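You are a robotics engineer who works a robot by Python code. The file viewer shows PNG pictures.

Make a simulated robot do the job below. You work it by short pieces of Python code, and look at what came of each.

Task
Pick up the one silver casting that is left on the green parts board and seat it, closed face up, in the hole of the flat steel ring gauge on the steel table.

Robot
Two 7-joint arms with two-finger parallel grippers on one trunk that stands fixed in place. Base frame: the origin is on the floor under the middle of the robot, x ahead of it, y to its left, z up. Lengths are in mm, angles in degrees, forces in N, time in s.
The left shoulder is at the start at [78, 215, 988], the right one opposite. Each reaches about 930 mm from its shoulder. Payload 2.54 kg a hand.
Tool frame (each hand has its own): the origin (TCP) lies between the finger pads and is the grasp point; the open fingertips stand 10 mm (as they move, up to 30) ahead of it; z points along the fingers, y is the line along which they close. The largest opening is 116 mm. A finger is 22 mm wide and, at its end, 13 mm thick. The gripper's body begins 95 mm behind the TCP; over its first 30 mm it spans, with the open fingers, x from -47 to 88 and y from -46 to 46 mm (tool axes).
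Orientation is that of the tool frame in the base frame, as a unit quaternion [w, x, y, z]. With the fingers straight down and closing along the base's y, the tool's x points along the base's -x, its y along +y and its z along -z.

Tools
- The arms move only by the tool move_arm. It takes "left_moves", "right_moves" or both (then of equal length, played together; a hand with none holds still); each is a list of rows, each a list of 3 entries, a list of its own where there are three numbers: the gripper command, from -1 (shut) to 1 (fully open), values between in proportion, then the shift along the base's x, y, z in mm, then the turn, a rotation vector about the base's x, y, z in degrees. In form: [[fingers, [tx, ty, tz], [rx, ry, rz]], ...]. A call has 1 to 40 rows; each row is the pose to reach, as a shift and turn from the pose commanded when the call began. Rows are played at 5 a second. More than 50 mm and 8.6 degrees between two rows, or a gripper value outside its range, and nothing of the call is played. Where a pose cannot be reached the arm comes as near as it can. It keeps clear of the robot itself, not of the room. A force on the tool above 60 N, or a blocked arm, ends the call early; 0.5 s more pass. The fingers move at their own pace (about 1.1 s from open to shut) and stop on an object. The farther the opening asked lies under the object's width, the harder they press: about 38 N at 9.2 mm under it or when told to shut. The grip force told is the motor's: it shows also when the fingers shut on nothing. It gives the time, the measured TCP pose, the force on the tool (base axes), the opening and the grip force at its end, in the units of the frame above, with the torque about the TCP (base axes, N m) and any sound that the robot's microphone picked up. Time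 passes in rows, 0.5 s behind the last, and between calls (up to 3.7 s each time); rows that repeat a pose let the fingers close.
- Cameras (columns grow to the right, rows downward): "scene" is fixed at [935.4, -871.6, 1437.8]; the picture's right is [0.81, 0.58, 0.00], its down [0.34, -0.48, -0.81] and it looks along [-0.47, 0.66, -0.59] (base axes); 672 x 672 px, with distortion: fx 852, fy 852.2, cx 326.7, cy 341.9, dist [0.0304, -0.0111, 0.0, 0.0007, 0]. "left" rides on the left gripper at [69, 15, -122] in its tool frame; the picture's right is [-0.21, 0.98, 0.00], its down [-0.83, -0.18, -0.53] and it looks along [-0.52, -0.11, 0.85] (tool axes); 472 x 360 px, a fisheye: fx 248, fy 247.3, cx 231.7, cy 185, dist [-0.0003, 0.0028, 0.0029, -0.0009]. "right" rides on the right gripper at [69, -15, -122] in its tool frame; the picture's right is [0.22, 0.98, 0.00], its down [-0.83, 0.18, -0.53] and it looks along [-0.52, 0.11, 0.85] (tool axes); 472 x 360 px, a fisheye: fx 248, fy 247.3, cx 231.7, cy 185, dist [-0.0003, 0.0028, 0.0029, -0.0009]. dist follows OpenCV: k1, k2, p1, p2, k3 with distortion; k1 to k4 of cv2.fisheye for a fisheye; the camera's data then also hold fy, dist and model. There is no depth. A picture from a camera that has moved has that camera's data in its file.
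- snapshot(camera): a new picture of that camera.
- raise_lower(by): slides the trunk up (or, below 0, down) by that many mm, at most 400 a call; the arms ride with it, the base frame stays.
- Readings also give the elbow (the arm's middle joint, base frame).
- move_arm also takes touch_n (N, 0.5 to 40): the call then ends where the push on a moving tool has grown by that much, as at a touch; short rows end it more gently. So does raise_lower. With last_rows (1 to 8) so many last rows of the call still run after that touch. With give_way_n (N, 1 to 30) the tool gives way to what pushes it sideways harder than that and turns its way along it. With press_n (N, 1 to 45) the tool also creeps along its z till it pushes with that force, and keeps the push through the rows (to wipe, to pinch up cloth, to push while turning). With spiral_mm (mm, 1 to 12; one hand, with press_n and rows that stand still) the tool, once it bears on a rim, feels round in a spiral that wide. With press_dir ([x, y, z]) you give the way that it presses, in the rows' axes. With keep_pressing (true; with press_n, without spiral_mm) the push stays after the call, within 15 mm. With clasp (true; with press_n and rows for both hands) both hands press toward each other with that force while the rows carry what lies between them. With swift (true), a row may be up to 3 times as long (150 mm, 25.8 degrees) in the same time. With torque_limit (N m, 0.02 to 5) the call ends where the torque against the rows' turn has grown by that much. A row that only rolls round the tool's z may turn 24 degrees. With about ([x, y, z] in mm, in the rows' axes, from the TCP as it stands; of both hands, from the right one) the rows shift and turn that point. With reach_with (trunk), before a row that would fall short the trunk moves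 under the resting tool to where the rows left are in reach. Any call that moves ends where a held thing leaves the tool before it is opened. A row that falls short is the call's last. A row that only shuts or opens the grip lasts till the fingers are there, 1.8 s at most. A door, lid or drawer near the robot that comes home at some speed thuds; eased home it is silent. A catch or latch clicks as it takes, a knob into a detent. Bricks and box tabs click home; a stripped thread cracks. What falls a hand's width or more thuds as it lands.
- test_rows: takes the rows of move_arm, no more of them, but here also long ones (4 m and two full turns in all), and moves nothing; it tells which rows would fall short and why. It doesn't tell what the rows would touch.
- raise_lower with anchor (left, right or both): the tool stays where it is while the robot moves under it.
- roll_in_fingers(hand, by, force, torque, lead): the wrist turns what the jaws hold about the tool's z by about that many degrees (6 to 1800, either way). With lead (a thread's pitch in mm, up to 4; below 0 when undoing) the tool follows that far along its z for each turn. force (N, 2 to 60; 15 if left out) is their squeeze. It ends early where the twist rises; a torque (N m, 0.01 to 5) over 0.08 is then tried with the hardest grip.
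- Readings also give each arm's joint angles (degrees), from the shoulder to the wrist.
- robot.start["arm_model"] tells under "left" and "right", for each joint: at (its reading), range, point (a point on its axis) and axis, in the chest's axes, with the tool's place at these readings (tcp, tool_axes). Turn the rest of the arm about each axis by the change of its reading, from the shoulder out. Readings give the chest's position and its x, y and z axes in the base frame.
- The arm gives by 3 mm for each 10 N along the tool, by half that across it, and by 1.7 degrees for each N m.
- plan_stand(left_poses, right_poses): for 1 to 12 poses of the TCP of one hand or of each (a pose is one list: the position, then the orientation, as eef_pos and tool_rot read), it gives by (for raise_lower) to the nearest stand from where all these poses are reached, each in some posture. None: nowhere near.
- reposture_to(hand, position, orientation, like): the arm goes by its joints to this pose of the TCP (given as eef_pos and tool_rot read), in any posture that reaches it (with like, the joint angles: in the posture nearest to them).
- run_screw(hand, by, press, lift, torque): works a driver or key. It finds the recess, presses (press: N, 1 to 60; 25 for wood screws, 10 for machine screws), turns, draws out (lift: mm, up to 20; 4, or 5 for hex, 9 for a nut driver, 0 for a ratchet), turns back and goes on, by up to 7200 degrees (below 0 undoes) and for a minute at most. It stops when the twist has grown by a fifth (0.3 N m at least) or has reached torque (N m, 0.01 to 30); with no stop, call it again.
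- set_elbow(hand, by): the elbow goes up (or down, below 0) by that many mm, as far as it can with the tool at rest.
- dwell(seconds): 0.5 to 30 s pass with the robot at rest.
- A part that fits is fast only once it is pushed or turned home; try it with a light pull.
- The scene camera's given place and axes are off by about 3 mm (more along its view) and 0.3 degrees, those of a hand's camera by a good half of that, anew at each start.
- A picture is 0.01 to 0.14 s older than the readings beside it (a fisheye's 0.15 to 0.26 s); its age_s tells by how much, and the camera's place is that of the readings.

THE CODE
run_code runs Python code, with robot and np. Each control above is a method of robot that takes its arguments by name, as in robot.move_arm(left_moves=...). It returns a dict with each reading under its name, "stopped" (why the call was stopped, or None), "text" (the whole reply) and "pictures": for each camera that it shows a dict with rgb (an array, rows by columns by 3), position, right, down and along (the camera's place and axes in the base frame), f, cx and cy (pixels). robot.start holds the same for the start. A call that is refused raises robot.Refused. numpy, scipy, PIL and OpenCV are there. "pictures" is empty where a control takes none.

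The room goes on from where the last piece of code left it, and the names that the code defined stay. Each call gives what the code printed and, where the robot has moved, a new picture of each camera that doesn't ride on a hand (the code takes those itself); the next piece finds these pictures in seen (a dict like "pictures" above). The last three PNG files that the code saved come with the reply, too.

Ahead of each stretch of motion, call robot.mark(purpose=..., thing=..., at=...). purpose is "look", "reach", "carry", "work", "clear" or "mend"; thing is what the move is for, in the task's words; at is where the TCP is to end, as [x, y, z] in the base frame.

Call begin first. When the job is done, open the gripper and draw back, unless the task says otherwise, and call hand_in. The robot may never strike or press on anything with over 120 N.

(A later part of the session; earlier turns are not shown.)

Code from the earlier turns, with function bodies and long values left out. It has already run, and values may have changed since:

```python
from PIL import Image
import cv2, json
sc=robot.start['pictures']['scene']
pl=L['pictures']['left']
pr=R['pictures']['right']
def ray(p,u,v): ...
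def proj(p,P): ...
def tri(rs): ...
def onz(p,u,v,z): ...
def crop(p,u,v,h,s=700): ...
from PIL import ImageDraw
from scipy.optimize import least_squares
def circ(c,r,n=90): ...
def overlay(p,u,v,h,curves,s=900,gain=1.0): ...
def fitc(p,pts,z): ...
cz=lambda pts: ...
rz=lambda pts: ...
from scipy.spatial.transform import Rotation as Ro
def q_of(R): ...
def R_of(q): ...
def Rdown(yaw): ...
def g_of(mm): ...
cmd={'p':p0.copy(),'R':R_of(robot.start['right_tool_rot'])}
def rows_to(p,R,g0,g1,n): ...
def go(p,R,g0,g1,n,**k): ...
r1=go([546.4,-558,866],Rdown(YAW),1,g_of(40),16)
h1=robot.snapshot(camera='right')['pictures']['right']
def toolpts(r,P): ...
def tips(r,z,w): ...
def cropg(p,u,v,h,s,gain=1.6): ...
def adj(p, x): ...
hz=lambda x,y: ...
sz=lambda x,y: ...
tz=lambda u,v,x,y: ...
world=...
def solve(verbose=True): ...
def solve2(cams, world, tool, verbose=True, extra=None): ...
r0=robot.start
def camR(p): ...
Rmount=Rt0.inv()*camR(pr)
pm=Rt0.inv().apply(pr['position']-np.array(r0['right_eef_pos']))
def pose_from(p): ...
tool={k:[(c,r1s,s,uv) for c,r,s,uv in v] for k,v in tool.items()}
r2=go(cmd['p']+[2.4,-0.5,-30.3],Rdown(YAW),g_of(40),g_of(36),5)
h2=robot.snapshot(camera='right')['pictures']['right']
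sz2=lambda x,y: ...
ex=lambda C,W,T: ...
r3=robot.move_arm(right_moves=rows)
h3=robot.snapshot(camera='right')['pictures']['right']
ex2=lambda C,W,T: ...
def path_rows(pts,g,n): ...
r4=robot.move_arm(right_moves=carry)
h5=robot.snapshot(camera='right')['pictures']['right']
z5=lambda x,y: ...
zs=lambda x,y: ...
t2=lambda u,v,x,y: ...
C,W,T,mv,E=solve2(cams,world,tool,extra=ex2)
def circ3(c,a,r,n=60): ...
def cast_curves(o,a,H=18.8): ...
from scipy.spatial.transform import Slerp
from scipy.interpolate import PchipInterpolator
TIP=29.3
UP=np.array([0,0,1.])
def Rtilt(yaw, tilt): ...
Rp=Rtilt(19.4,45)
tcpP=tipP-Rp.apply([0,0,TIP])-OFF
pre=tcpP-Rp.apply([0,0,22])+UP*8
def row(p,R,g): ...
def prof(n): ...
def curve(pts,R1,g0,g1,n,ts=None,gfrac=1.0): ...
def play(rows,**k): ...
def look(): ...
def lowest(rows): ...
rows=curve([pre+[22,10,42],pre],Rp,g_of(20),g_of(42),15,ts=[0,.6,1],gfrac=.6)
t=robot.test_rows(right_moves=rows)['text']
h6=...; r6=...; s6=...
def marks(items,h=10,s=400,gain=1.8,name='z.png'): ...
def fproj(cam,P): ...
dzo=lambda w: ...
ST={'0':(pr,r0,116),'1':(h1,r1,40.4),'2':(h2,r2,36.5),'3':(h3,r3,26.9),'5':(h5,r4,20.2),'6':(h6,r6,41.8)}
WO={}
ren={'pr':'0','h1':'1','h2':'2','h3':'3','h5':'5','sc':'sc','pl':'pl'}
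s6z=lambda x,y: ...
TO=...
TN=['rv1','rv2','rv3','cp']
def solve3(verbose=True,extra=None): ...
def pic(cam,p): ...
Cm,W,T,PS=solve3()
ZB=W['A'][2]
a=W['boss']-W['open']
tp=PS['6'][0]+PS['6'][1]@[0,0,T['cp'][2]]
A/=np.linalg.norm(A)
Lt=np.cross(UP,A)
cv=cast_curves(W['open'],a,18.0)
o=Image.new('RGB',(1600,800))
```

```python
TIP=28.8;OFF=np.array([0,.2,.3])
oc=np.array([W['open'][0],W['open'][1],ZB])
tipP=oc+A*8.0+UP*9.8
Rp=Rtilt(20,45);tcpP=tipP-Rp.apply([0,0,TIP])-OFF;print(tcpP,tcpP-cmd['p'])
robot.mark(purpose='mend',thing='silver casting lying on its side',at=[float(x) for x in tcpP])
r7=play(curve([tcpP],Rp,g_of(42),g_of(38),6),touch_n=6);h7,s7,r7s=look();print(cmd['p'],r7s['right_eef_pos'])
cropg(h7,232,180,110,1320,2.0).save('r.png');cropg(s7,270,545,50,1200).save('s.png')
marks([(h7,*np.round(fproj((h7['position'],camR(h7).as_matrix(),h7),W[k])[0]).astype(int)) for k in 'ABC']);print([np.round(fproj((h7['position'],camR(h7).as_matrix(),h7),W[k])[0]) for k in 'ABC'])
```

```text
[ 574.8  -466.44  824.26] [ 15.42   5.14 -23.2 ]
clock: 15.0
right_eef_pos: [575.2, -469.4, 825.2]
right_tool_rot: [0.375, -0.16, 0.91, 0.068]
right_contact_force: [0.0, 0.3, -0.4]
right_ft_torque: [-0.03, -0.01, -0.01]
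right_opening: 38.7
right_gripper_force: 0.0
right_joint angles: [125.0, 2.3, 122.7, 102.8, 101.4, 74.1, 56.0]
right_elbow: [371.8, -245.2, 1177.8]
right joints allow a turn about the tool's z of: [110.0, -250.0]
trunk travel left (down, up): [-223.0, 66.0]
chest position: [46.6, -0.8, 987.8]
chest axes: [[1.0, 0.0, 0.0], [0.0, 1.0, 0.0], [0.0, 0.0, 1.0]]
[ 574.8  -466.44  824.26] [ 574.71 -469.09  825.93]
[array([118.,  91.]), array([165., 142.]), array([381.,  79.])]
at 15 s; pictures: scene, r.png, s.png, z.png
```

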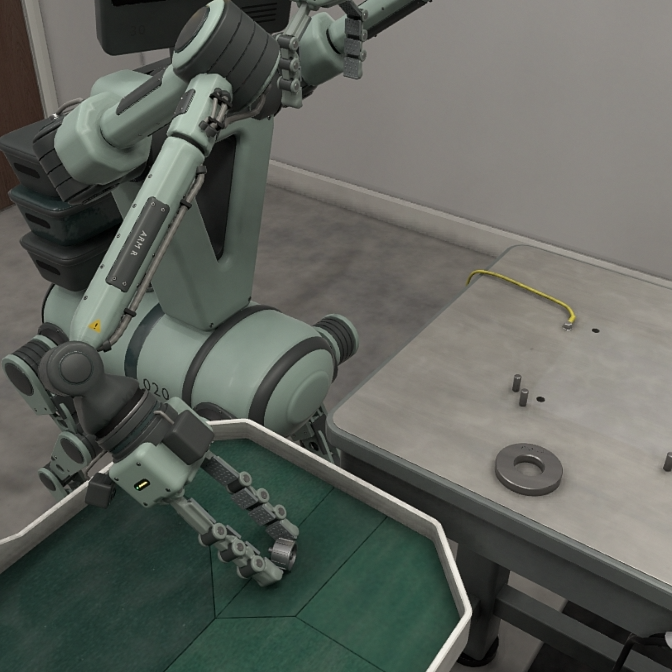

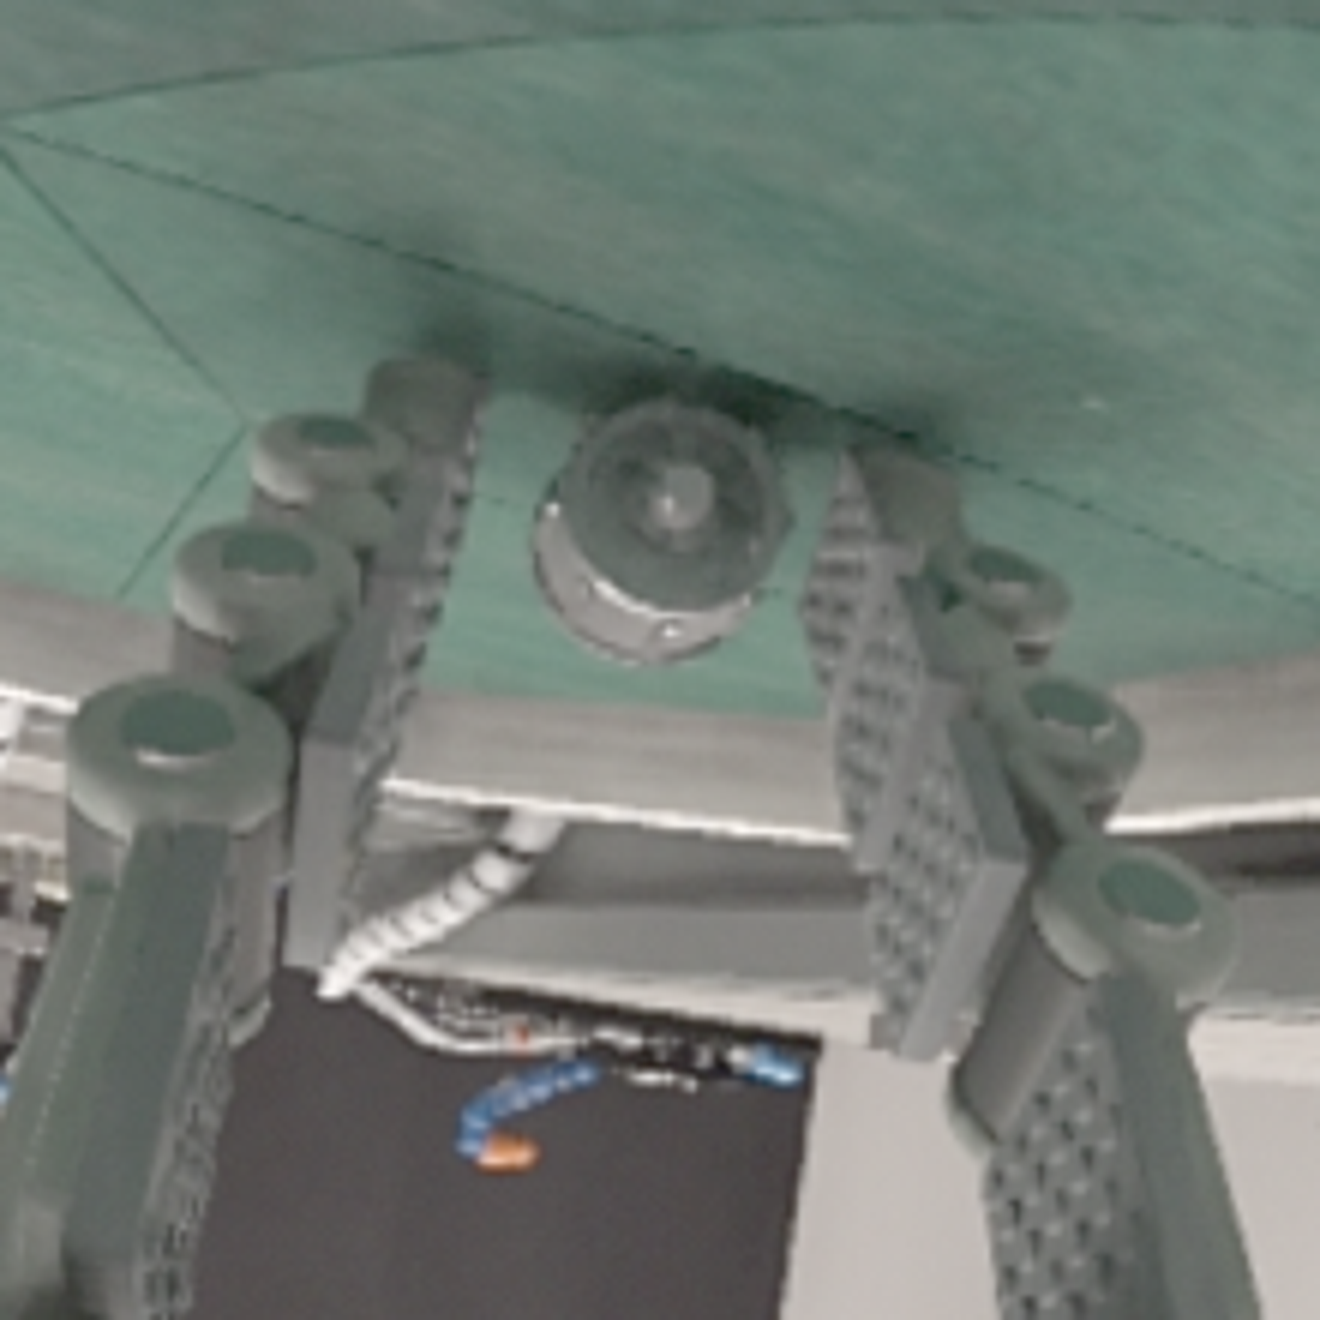

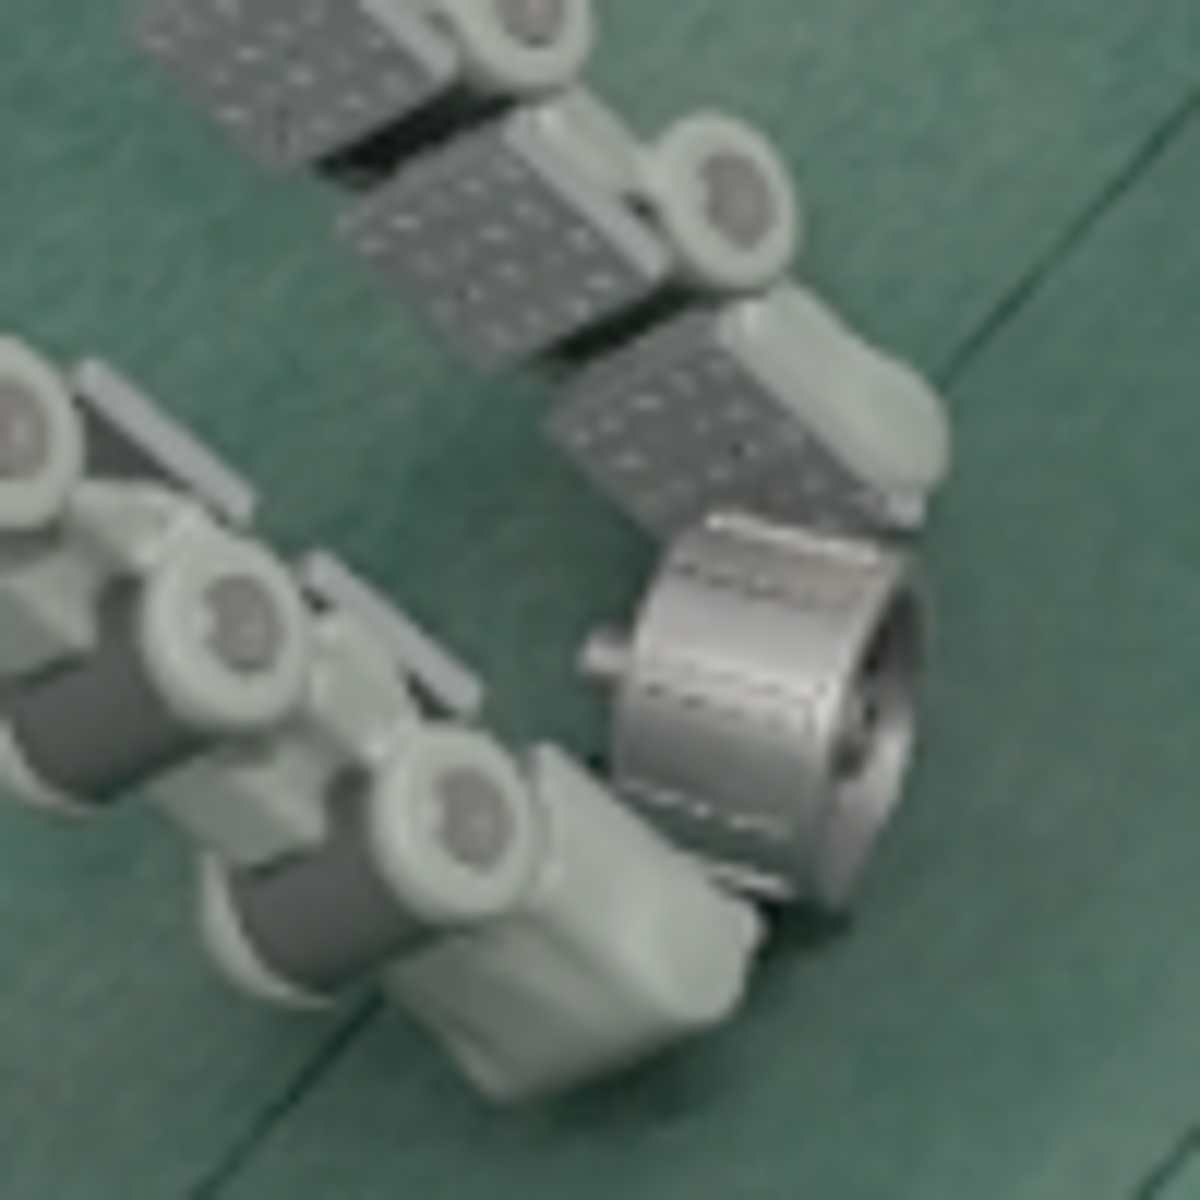

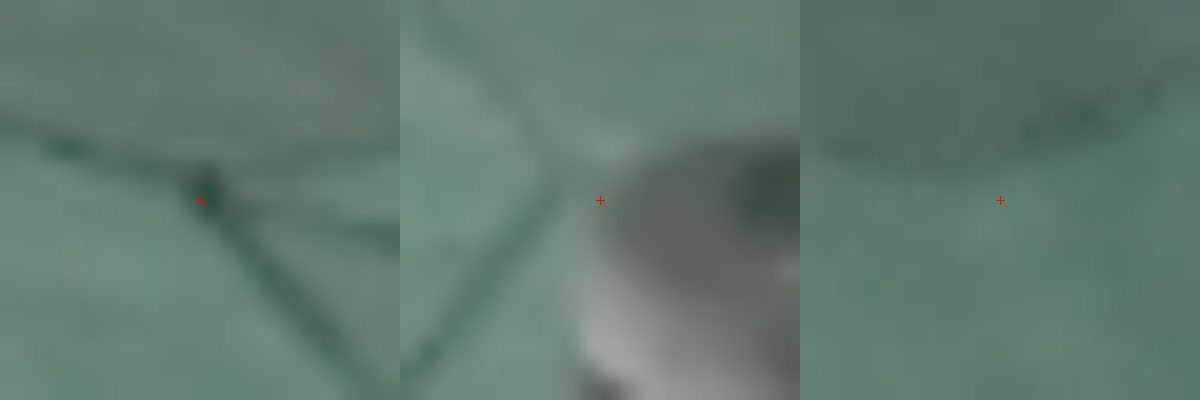

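```python
s7z=lambda x,y:(220+x/12-.5,495+y/12-.5)
ST['7']=(h7,r7,38.7)
WO['A'].append(('7',t2(118,91,198,185)));WO['B'].append(('7',t2(165,142,558,182)));WO['C'].append(('7',t2(381,79,975,175)))
WO['boss'].append(('7',hz(688,490)))
TO+=[('rv1','sc','7',-1,1,s7z(735,198)),('rv1','sc','7',-1,-1,s7z(471,816)),('rv2','sc','7',-1,-1,s7z(241,622)),('cp','sc','7',-1,1,s7z(912,526)),
 ('rv3','7','7',1,-1,hz(177,726)),('rv3','7','7',1,1,hz(1150,896))]
Cm,W,T,PS=solve3()
ZB=W['A'][2];a=W['boss']-W['open'];print(np.linalg.norm(a),np.degrees(np.arctan2(a[1],a[0])),np.degrees(np.arcsin(a[2]/np.linalg.norm(a))),W['open'][2]-ZB)
tp=PS['7'][0]+PS['7'][1]@[0,0,T['cp'][2]+dzo(38.7)];A=a*[1,1,0];A/=np.linalg.norm(A);Lt=np.cross(UP,A)
print('tip s,l,h',(tp-W['open'])@A,(tp-W['open'])@Lt,tp[2]-ZB,'tool y',PS['7'][1][:,1],Lt)
```

```text
rms 0.75 [('p27', 3.0), ('B/7', 2.4), ('C/6', -2.5), ('rv3/1/1', 2.1), ('rv3/sc/1', 1.8), ('cp/1/1', -2.2), ('rv1/3/3', 2.0), ('cp/6/6', -3.1), ('cp/6/6', 1.8)]
[[ 0.35  0.22 -3.2   0.36  0.15 -0.07]
 [ 0.02  0.58  0.65 -0.31  0.14  0.03]
 [-0.06  0.51  0.07 -0.16 -0.02 -0.02]]
0 tcp [ 348.43 -448.84 1121.14] minus reading [ 0.13  0.36 -0.06] [ 0.03 -0.    0.13]
1 tcp [ 547.52 -556.06  864.42] minus reading [-0.98  0.24  0.02] [ 0.82  0.27 -0.21]
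2 tcp [ 548.98 -559.33  836.11] minus reading [ 0.28 -0.33  0.31] [0.04 0.13 0.1 ]
3 tcp [ 549.27 -555.28  833.78] minus reading [-1.13  1.22  0.48] [-0.09 -0.07 -0.04]
5 tcp [ 624.56 -443.38  922.47] minus reading [ 1.46  0.12 -0.03] [-0.37  0.09 -0.16]
6 tcp [ 560.35 -474.11  847.94] minus reading [ 0.45 -0.31  0.24] [-0.09 -0.14  0.35]
7 tcp [ 574.3  -469.1   825.68] minus reading [-0.9   0.3   0.48] [ 0.05  0.11 -0.01]
{'cast': [549.5, -556.7, 813.0], 'A': [580.8, -542.9, 794.5], 'B': [637.9, -500.3, 794.6], 'C': [489.0, -451.4, 794.4], 'hole1': [711.3, -155.9, 850.4], 'hole2': [710.9, 3.7, 850.4], 'ring': [747.1, -266.7, 858.6], 'cast3': [549.7, -556.6, 813.0], 'boss': [579.6, -464.6, 809.0], 'open': [601.6, -456.7, 808.6]}
{'rv1': [11.9, 12.7, 2.3], 'rv2': [11.6, 13.4, -21.6], 'rv3': [12.1, 14.0, -45.8], 'cp': [10.6, 0.3, 28.7]}
23.37041568897288 -160.28136192572214 0.9024188292478911 14.15572277622016
tip s,l,h 9.629369187937451 2.265498103035034 10.757672201900391 tool y [-0.34  0.94  0.01] [ 0.34 -0.94  0.  ]
at 15 s; pictures: none, as the robot has not moved
```

```python
d=-1.9*A-2.1*Lt-0.9*UP;print(d)
GH=g_of(23)
robot.mark(purpose='mend',thing='silver casting lying on its side',at=[float(x) for x in np.array(r7['right_eef_pos'])+d])
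rows=[row(cmd['p']+d*.7,cmd['R'],g_of(38)),row(cmd['p']+d,cmd['R'],g_of(34)),row(cmd['p']+d,cmd['R'],GH),row(cmd['p']+d,cmd['R'],GH)]
r8=play(rows);h8,s8,r8s=look();print(cmd['p'],r8s['right_eef_pos'])
cropg(h8,232,180,110,1320,2.0).save('r.png');cropg(s8,270,545,50,1200).save('s.png')
```

```text
[ 1.08  2.62 -0.9 ]
clock: 16.7
right_eef_pos: [576.3, -465.1, 823.2]
right_tool_rot: [0.375, -0.159, 0.911, 0.069]
right_contact_force: [0.7, -0.2, -0.6]
right_mean force: [-0.09, -0.12, 0.09]
right_ft_torque: [-0.04, 0.03, 0.0]
right_opening: 28.0
right_gripper_force: 15.0
right_joint angles: [125.0, 1.8, 123.0, 103.1, 101.8, 73.8, 56.0]
right_elbow: [369.0, -242.6, 1177.6]
right joints allow a turn about the tool's z of: [110.0, -250.0]
trunk travel left (down, up): [-223.0, 66.0]
chest position: [46.6, -0.8, 987.8]
chest axes: [[1.0, 0.0, 0.0], [0.0, 1.0, 0.0], [0.0, 0.0, 1.0]]
[ 575.88 -463.82  823.36] [ 576.72 -466.39  825.49]
at 17 s; pictures: scene, r.png, s.png
```

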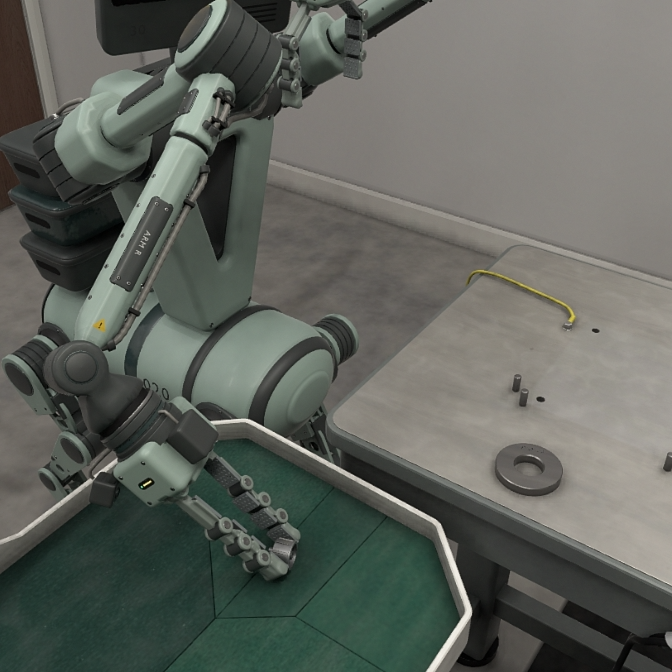

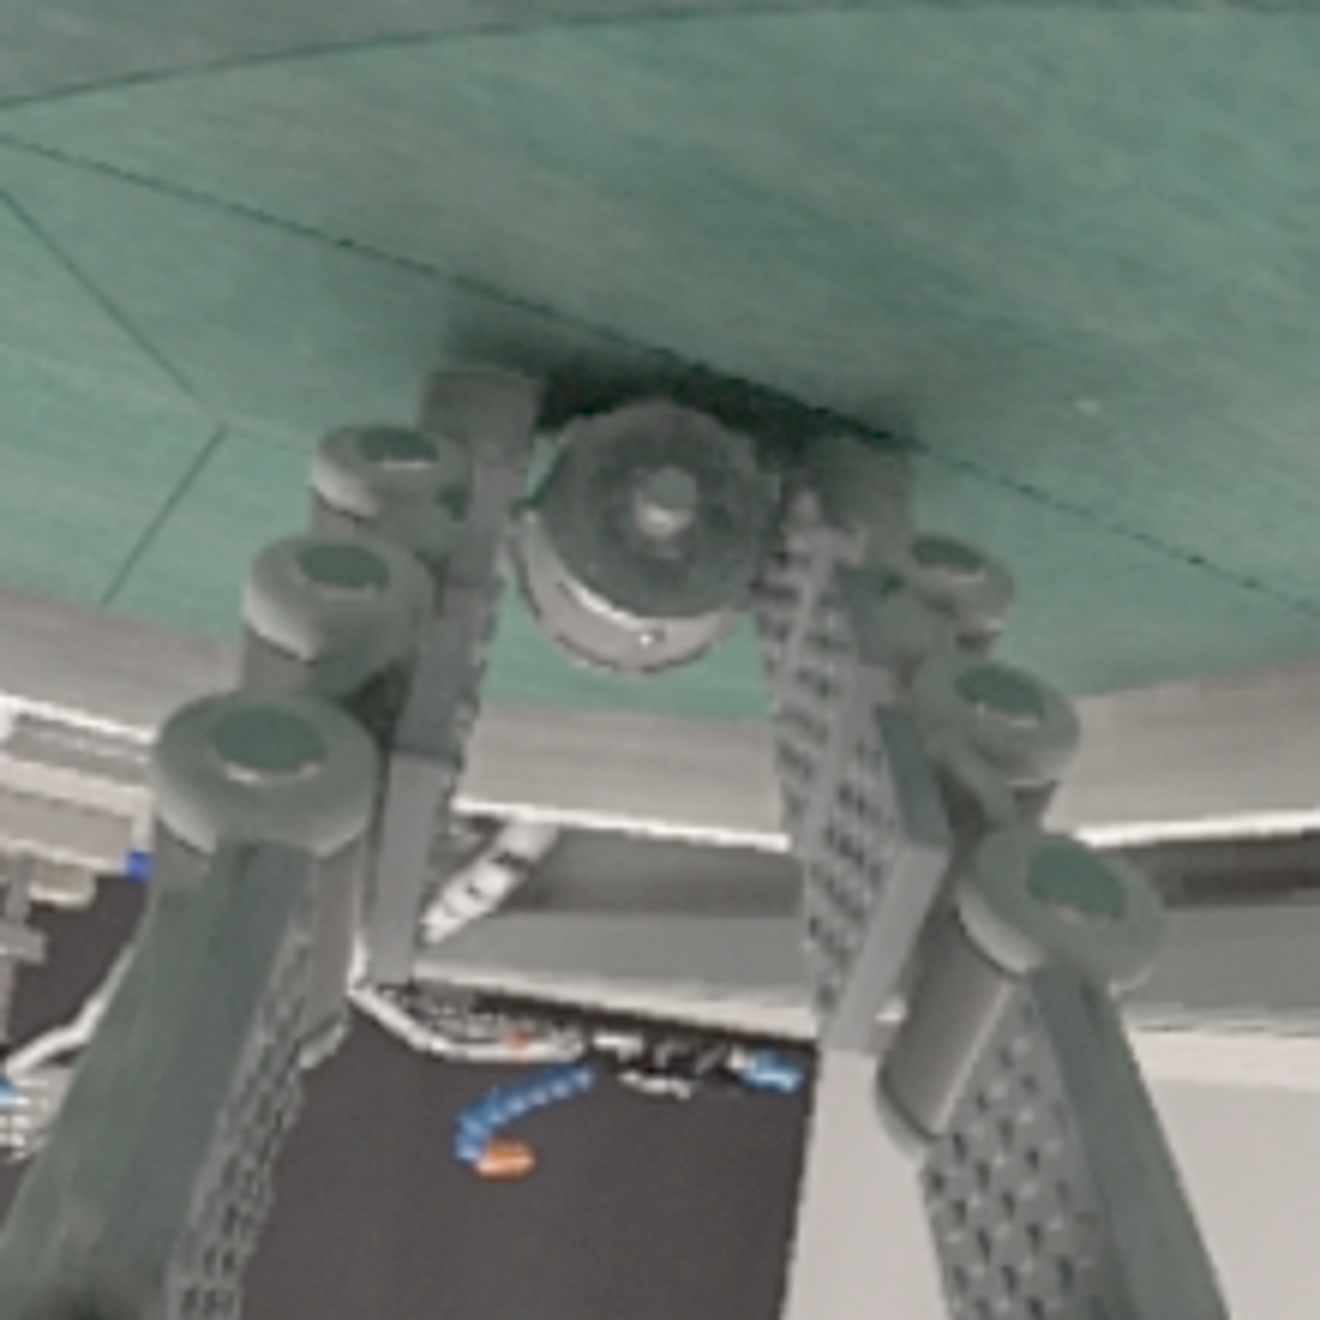

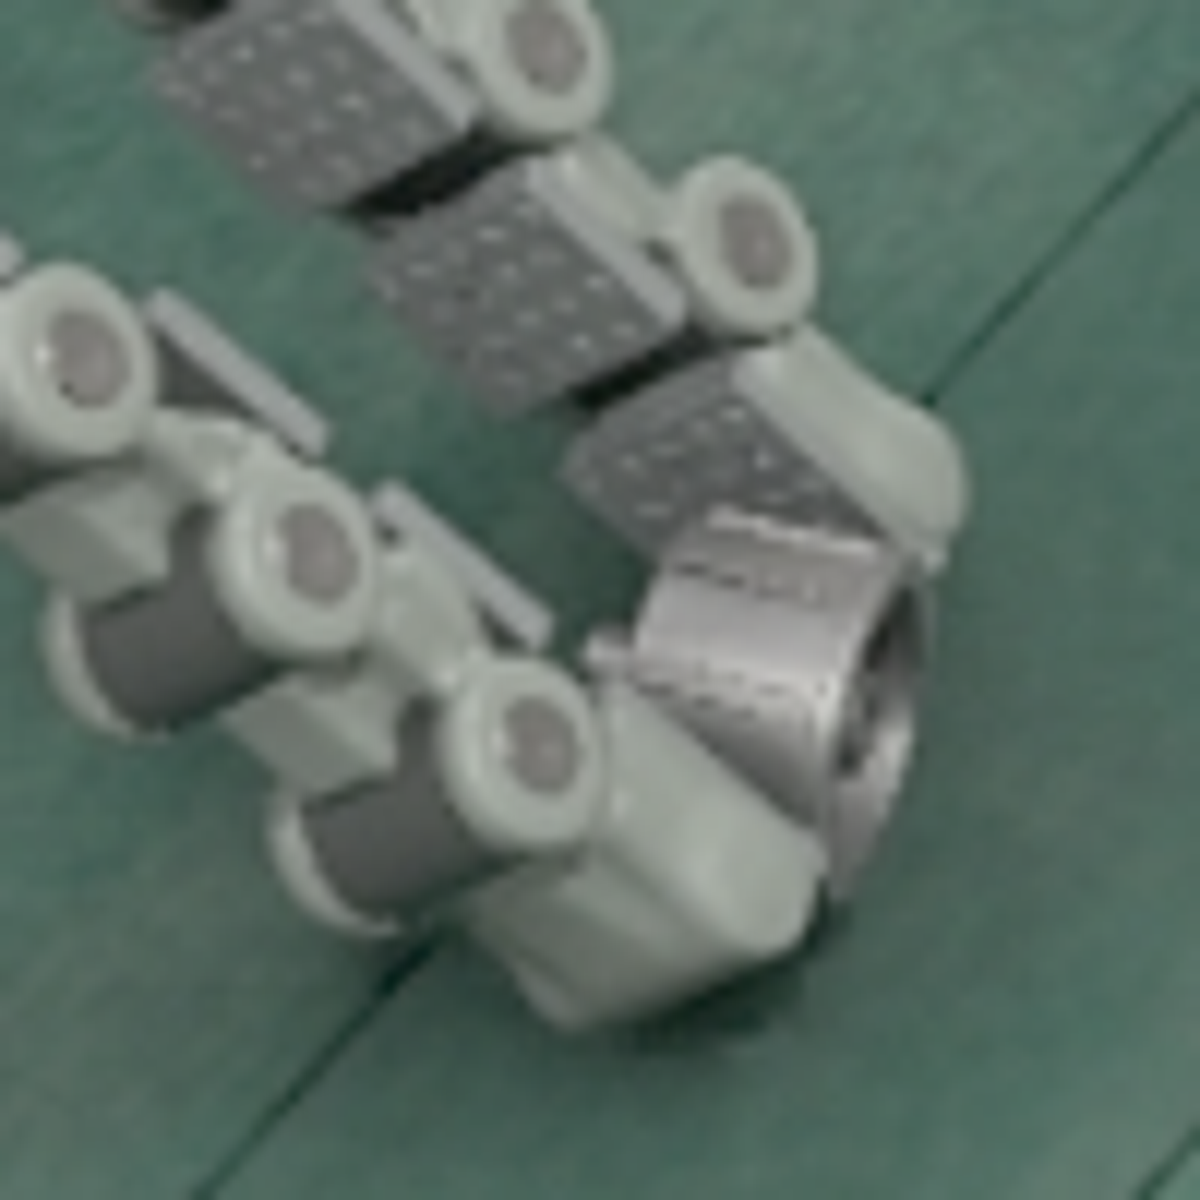

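```python
ctool=Rp.inv().apply(A*1.0+UP*4.35)+[0,0,29.1];print('casting middle in tool',ctool)
c0=cmd['p']+cmd['R'].apply(ctool);print(c0)
Rs=Rtilt(90,-45)
c1=np.array([578,-495,c0[2]-14.15+8.7+8.0])
def swing(c0,cpts,ts,R1,n,g,ctool,t0=0.1,t1=1.0):
    cs=PchipInterpolator(ts,np.array([c0]+cpts));sl=Slerp([0,1],Ro.concatenate([cmd['R'],R1]));out=[]
    for t in prof(n):
        u=np.clip((t-t0)/(t1-t0),0,1);Rr=sl(u);gg=g(t) if callable(g) else g;out.append(row(cs(t)-Rr.apply(ctool),Rr,gg))
    return out
rows=swing(c0,[c0+[0,0,8],(c0+c1)/2+[0,0,14],c1],[0,.12,.55,1],Rs,18,GH,ctool,t0=.06)
lowest(rows);t=robot.test_rows(right_moves=rows)['text'];print(t)
print(np.round([np.degrees((Ro.from_rotvec(b[2],degrees=True)*Ro.from_rotvec(a_[2],degrees=True).inv()).magnitude()) for a_,b in zip(rows,rows[1:])],1))
for P in ([-47,46,-95],[-47,-46,-95],[-60,0,-180]): print(Rs.apply(np.array(P)-ctool)+c1-[0,0,8])
```

```text
casting middle in tool [-2.37  0.   25.32]
[ 594.27 -457.12  807.13]
[ 595.01 -456.86  804.57] tip low 2.3 body low 35.4
[ 594.98 -456.9   808.28] tip low 5.9 body low 40.9
[ 594.7  -457.27  811.27] tip low 7.9 body low 57.5
[ 594.03 -458.62  813.05] tip low 9.0 body low 73.0
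[ 592.86 -461.19  814.66] tip low 10.2 body low 88.1
[ 591.36 -464.61  816.07] tip low 11.6 body low 102.6
[ 589.69 -468.51  817.26] tip low 13.1 body low 116.3
[ 587.99 -472.54  818.2 ] tip low 14.7 body low 128.9
[ 586.43 -476.32  818.85] tip low 16.3 body low 134.1
[ 585.14 -479.54  819.18] tip low 16.3 body low 129.2
[ 583.97 -482.54  819.02] tip low 15.3 body low 123.1
[ 582.85 -485.49  818.36] tip low 14.1 body low 115.8
[ 581.78 -488.39  817.22] tip low 12.7 body low 107.5
[ 580.75 -491.24  815.65] tip low 11.3 body low 98.4
[ 579.76 -494.03  813.66] tip low 9.7 body low 88.6
[ 578.81 -496.76  811.29] tip low 8.1 body low 78.3
[ 578.24 -498.45  809.62] tip low 7.1 body low 71.5
[ 578.   -499.14  808.89] tip low 6.7 body low 68.7
every row is in reach
[1.  7.3 7.3 7.3 7.3 7.3 7.3 7.3 7.3 7.3 7.3 7.3 7.3 7.3 7.3 4.6 1.9]
[ 532.   -378.36  855.2 ]
[ 624.   -378.36  855.2 ]
[ 578.   -309.07  906.11]
at 17 s; pictures: scene
```

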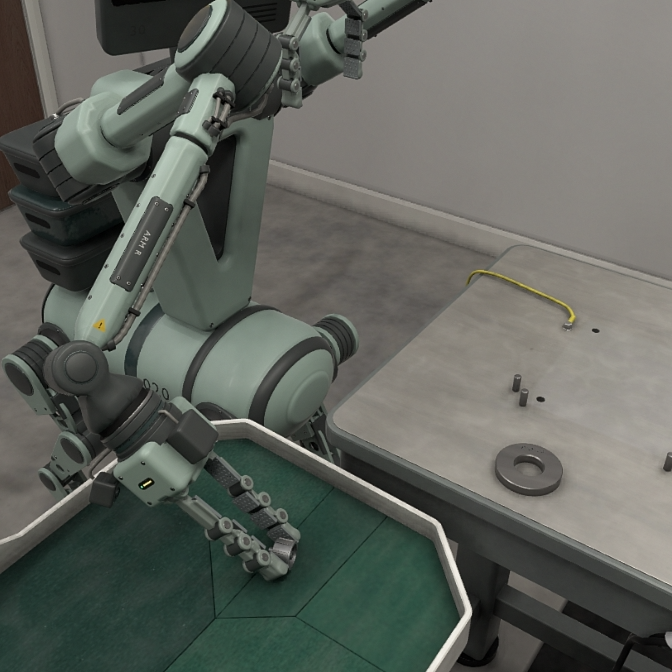

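```python
c1=c1+[0,0,2]
rows=swing(c0,[c0+[0,0,11],(c0+c1)/2+[0,0,19],c1],[0,.12,.55,1],Rs,18,GH,ctool,t0=.06)
robot.mark(purpose='mend',thing='silver casting, stood upright on the board',at=[float(x) for x in c1-Rs.apply(ctool)-[0,0,9]])
r9=play(rows);h9,s9,r9s=look();print(cmd['p'],r9s['right_eef_pos'])
uv=np.round(fproj(Cm['sc'],c1)[0]).astype(int);print(uv)
cropg(h9,232,180,110,1320,1.6).save('r.png');cropg(s9,uv[0],uv[1]-15,50,1200).save('s.png')
```

```text
clock: 21.8
right_eef_pos: [579.1, -481.3, 830.9]
right_tool_rot: [-0.271, -0.652, 0.654, -0.27]
right_contact_force: [0.1, 0.2, 0.1]
right_ft_torque: [-0.01, 0.04, -0.06]
right_opening: 28.0
right_gripper_force: 14.9
right_joint angles: [54.9, -15.5, 34.3, 91.1, 101.5, 92.3, 35.8]
right_elbow: [365.5, -127.1, 805.2]
right joints allow a turn about the tool's z of: [130.0, -210.0]
trunk travel left (down, up): [-223.0, 66.0]
chest position: [46.6, -0.9, 987.7]
chest axes: [[1.0, 0.0, 0.0], [0.0, 1.0, 0.0001], [0.0, -0.0001, 1.0]]
[ 578.   -478.77  831.26] [ 578.88 -480.    831.68]
[246 568]
at 22 s; pictures: scene, r.png, s.png
```

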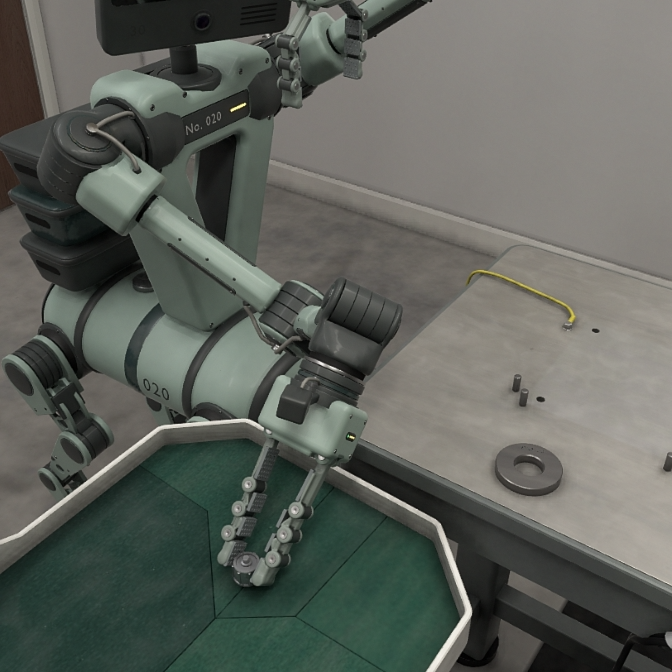

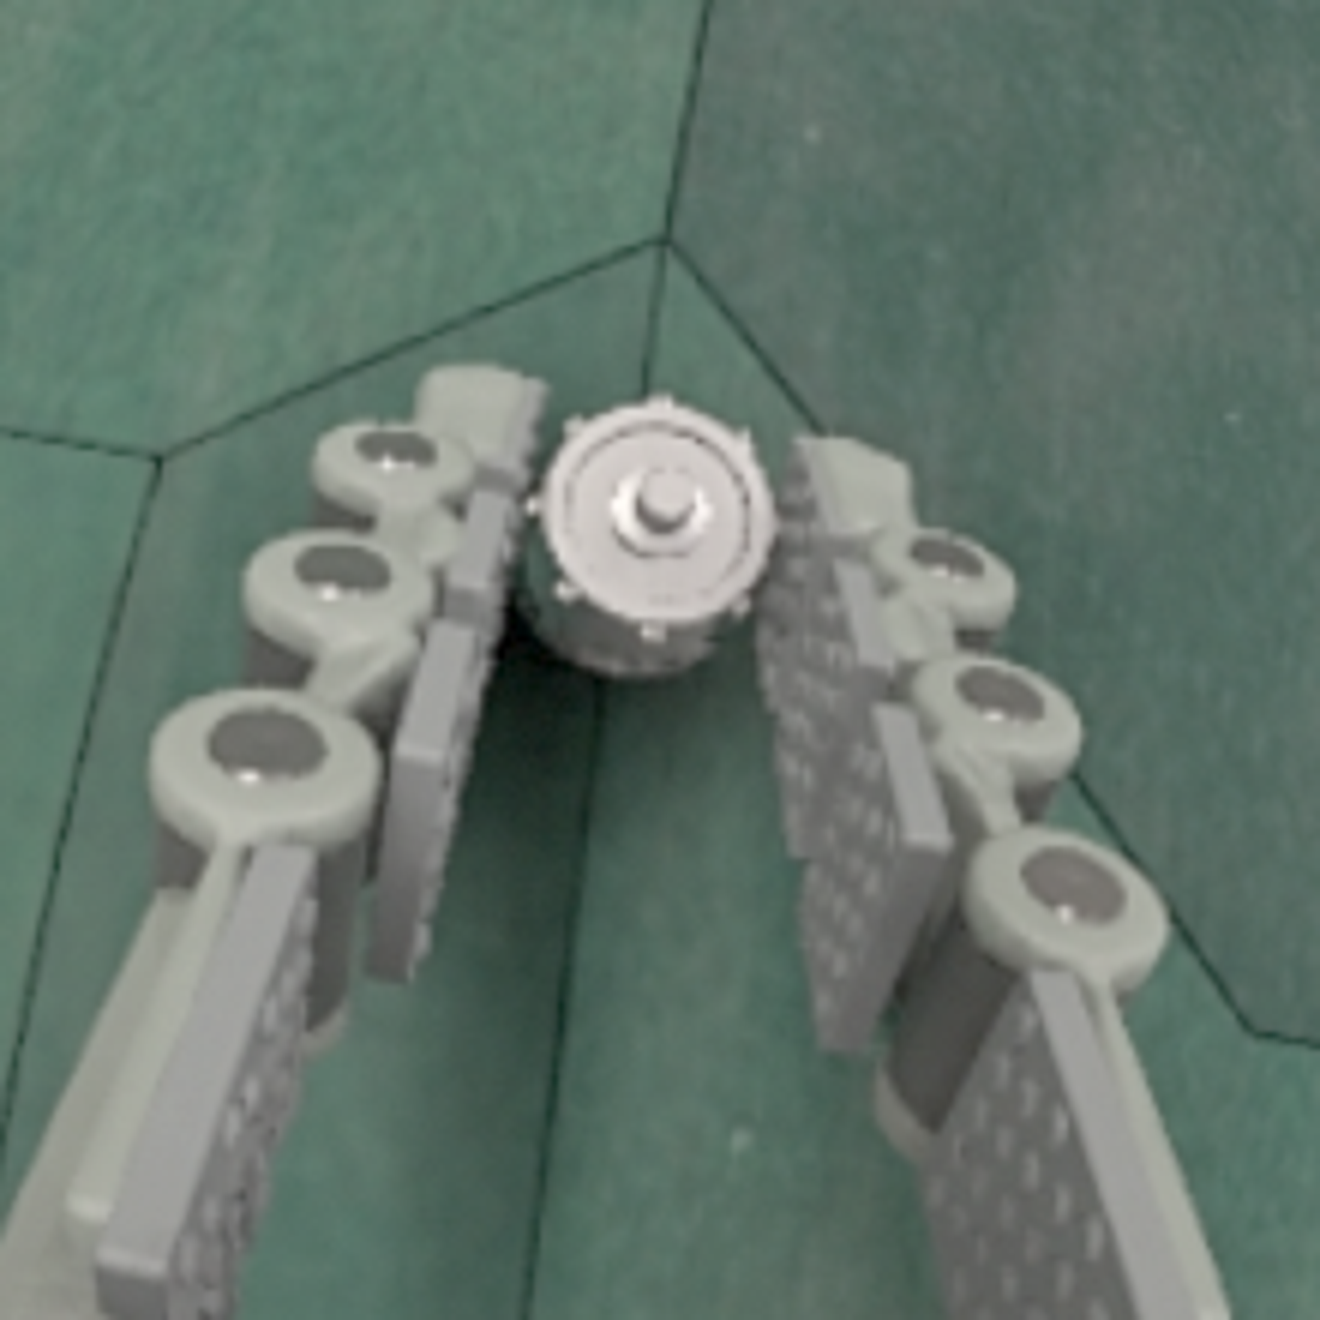

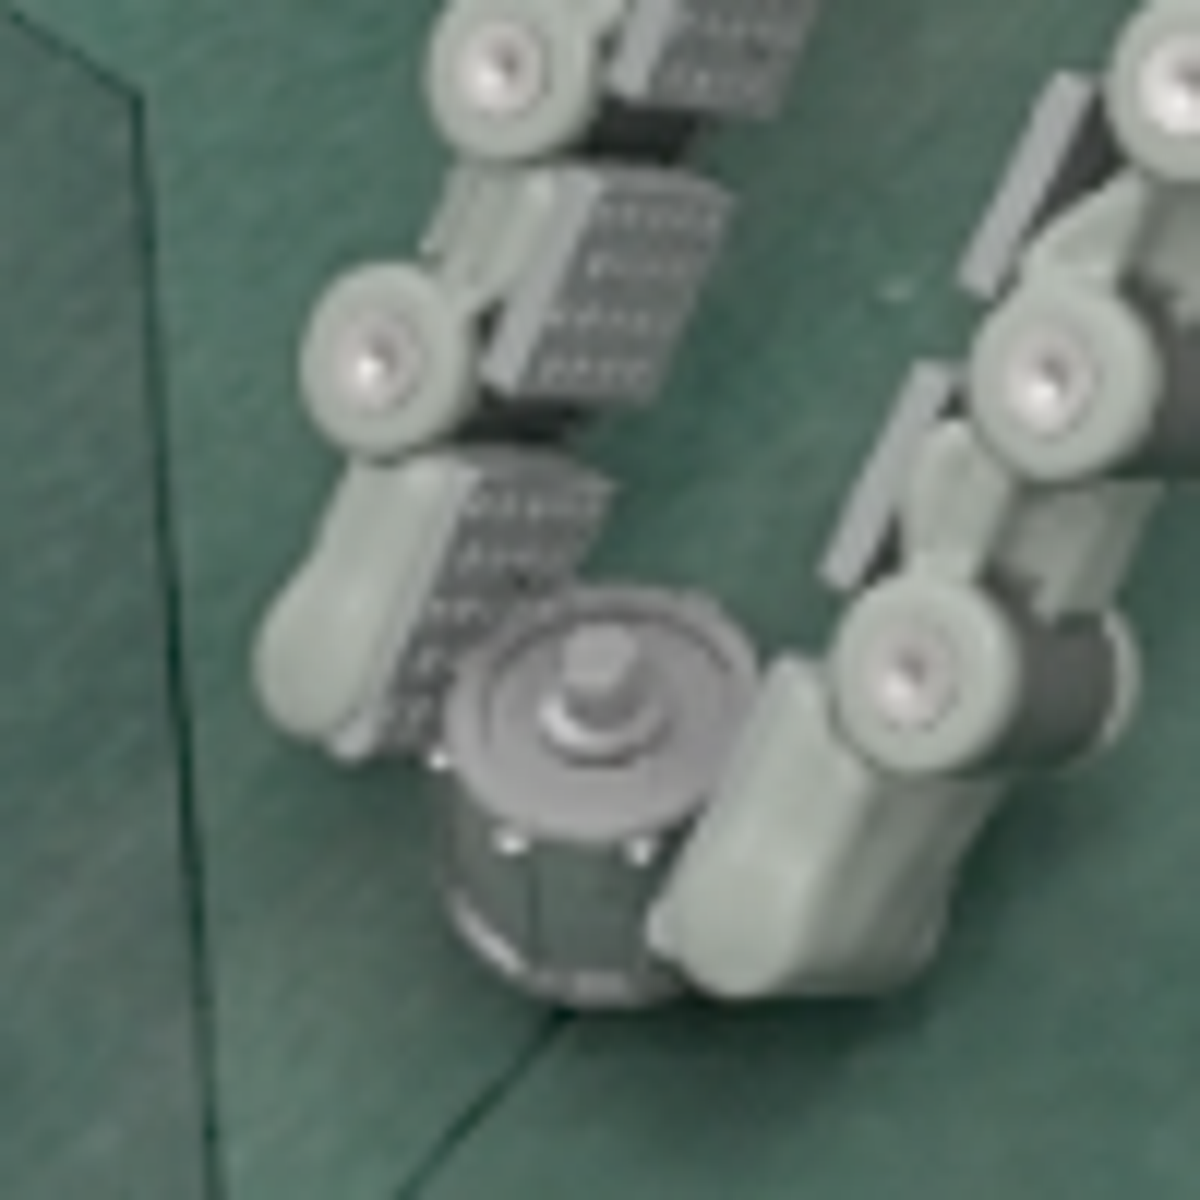

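```python
robot.mark(purpose='mend',thing='silver casting, stood upright on the board',at=[579,-481,821])
rows=[row(cmd['p']+[0,0,-z],cmd['R'],GH) for z in (3,6,8,9.5,10.5,11.5,12.5)]
r10=play(rows,touch_n=3);h10,s10,r10s=look();print(cmd['p'],r10s['right_eef_pos'])
cropg(h10,232,180,110,1320,1.6).save('r.png');cropg(s10,uv[0],uv[1]-15,50,1200).save('s.png')
```

```text
clock: 23.4
right_eef_pos: [579.4, -480.5, 822.6]
right_tool_rot: [-0.271, -0.652, 0.655, -0.269]
right_contact_force: [0.0, 0.5, 0.9]
right_ft_torque: [0.01, -0.03, -0.01]
right_opening: 28.0
right_gripper_force: 15.0
right_joint angles: [52.2, -12.7, 30.6, 91.0, 105.3, 95.2, 37.4]
right_elbow: [360.3, -144.9, 790.6]
right joints allow a turn about the tool's z of: [130.0, -220.0]
trunk travel left (down, up): [-224.0, 65.0]
chest position: [46.6, -0.8, 987.7]
chest axes: [[1.0, 0.0, 0.0], [0.0, 1.0, 0.0], [0.0, 0.0, 1.0]]
stopped in row 6 (right hand): the force on the tool changed by as much as was asked; the commanded pose now lies on the row's line, as far along as the tool got
[ 579.4 -480.5  822.6] [ 580.25 -480.02  824.63]
at 23 s; pictures: scene, r.png, s.png
```

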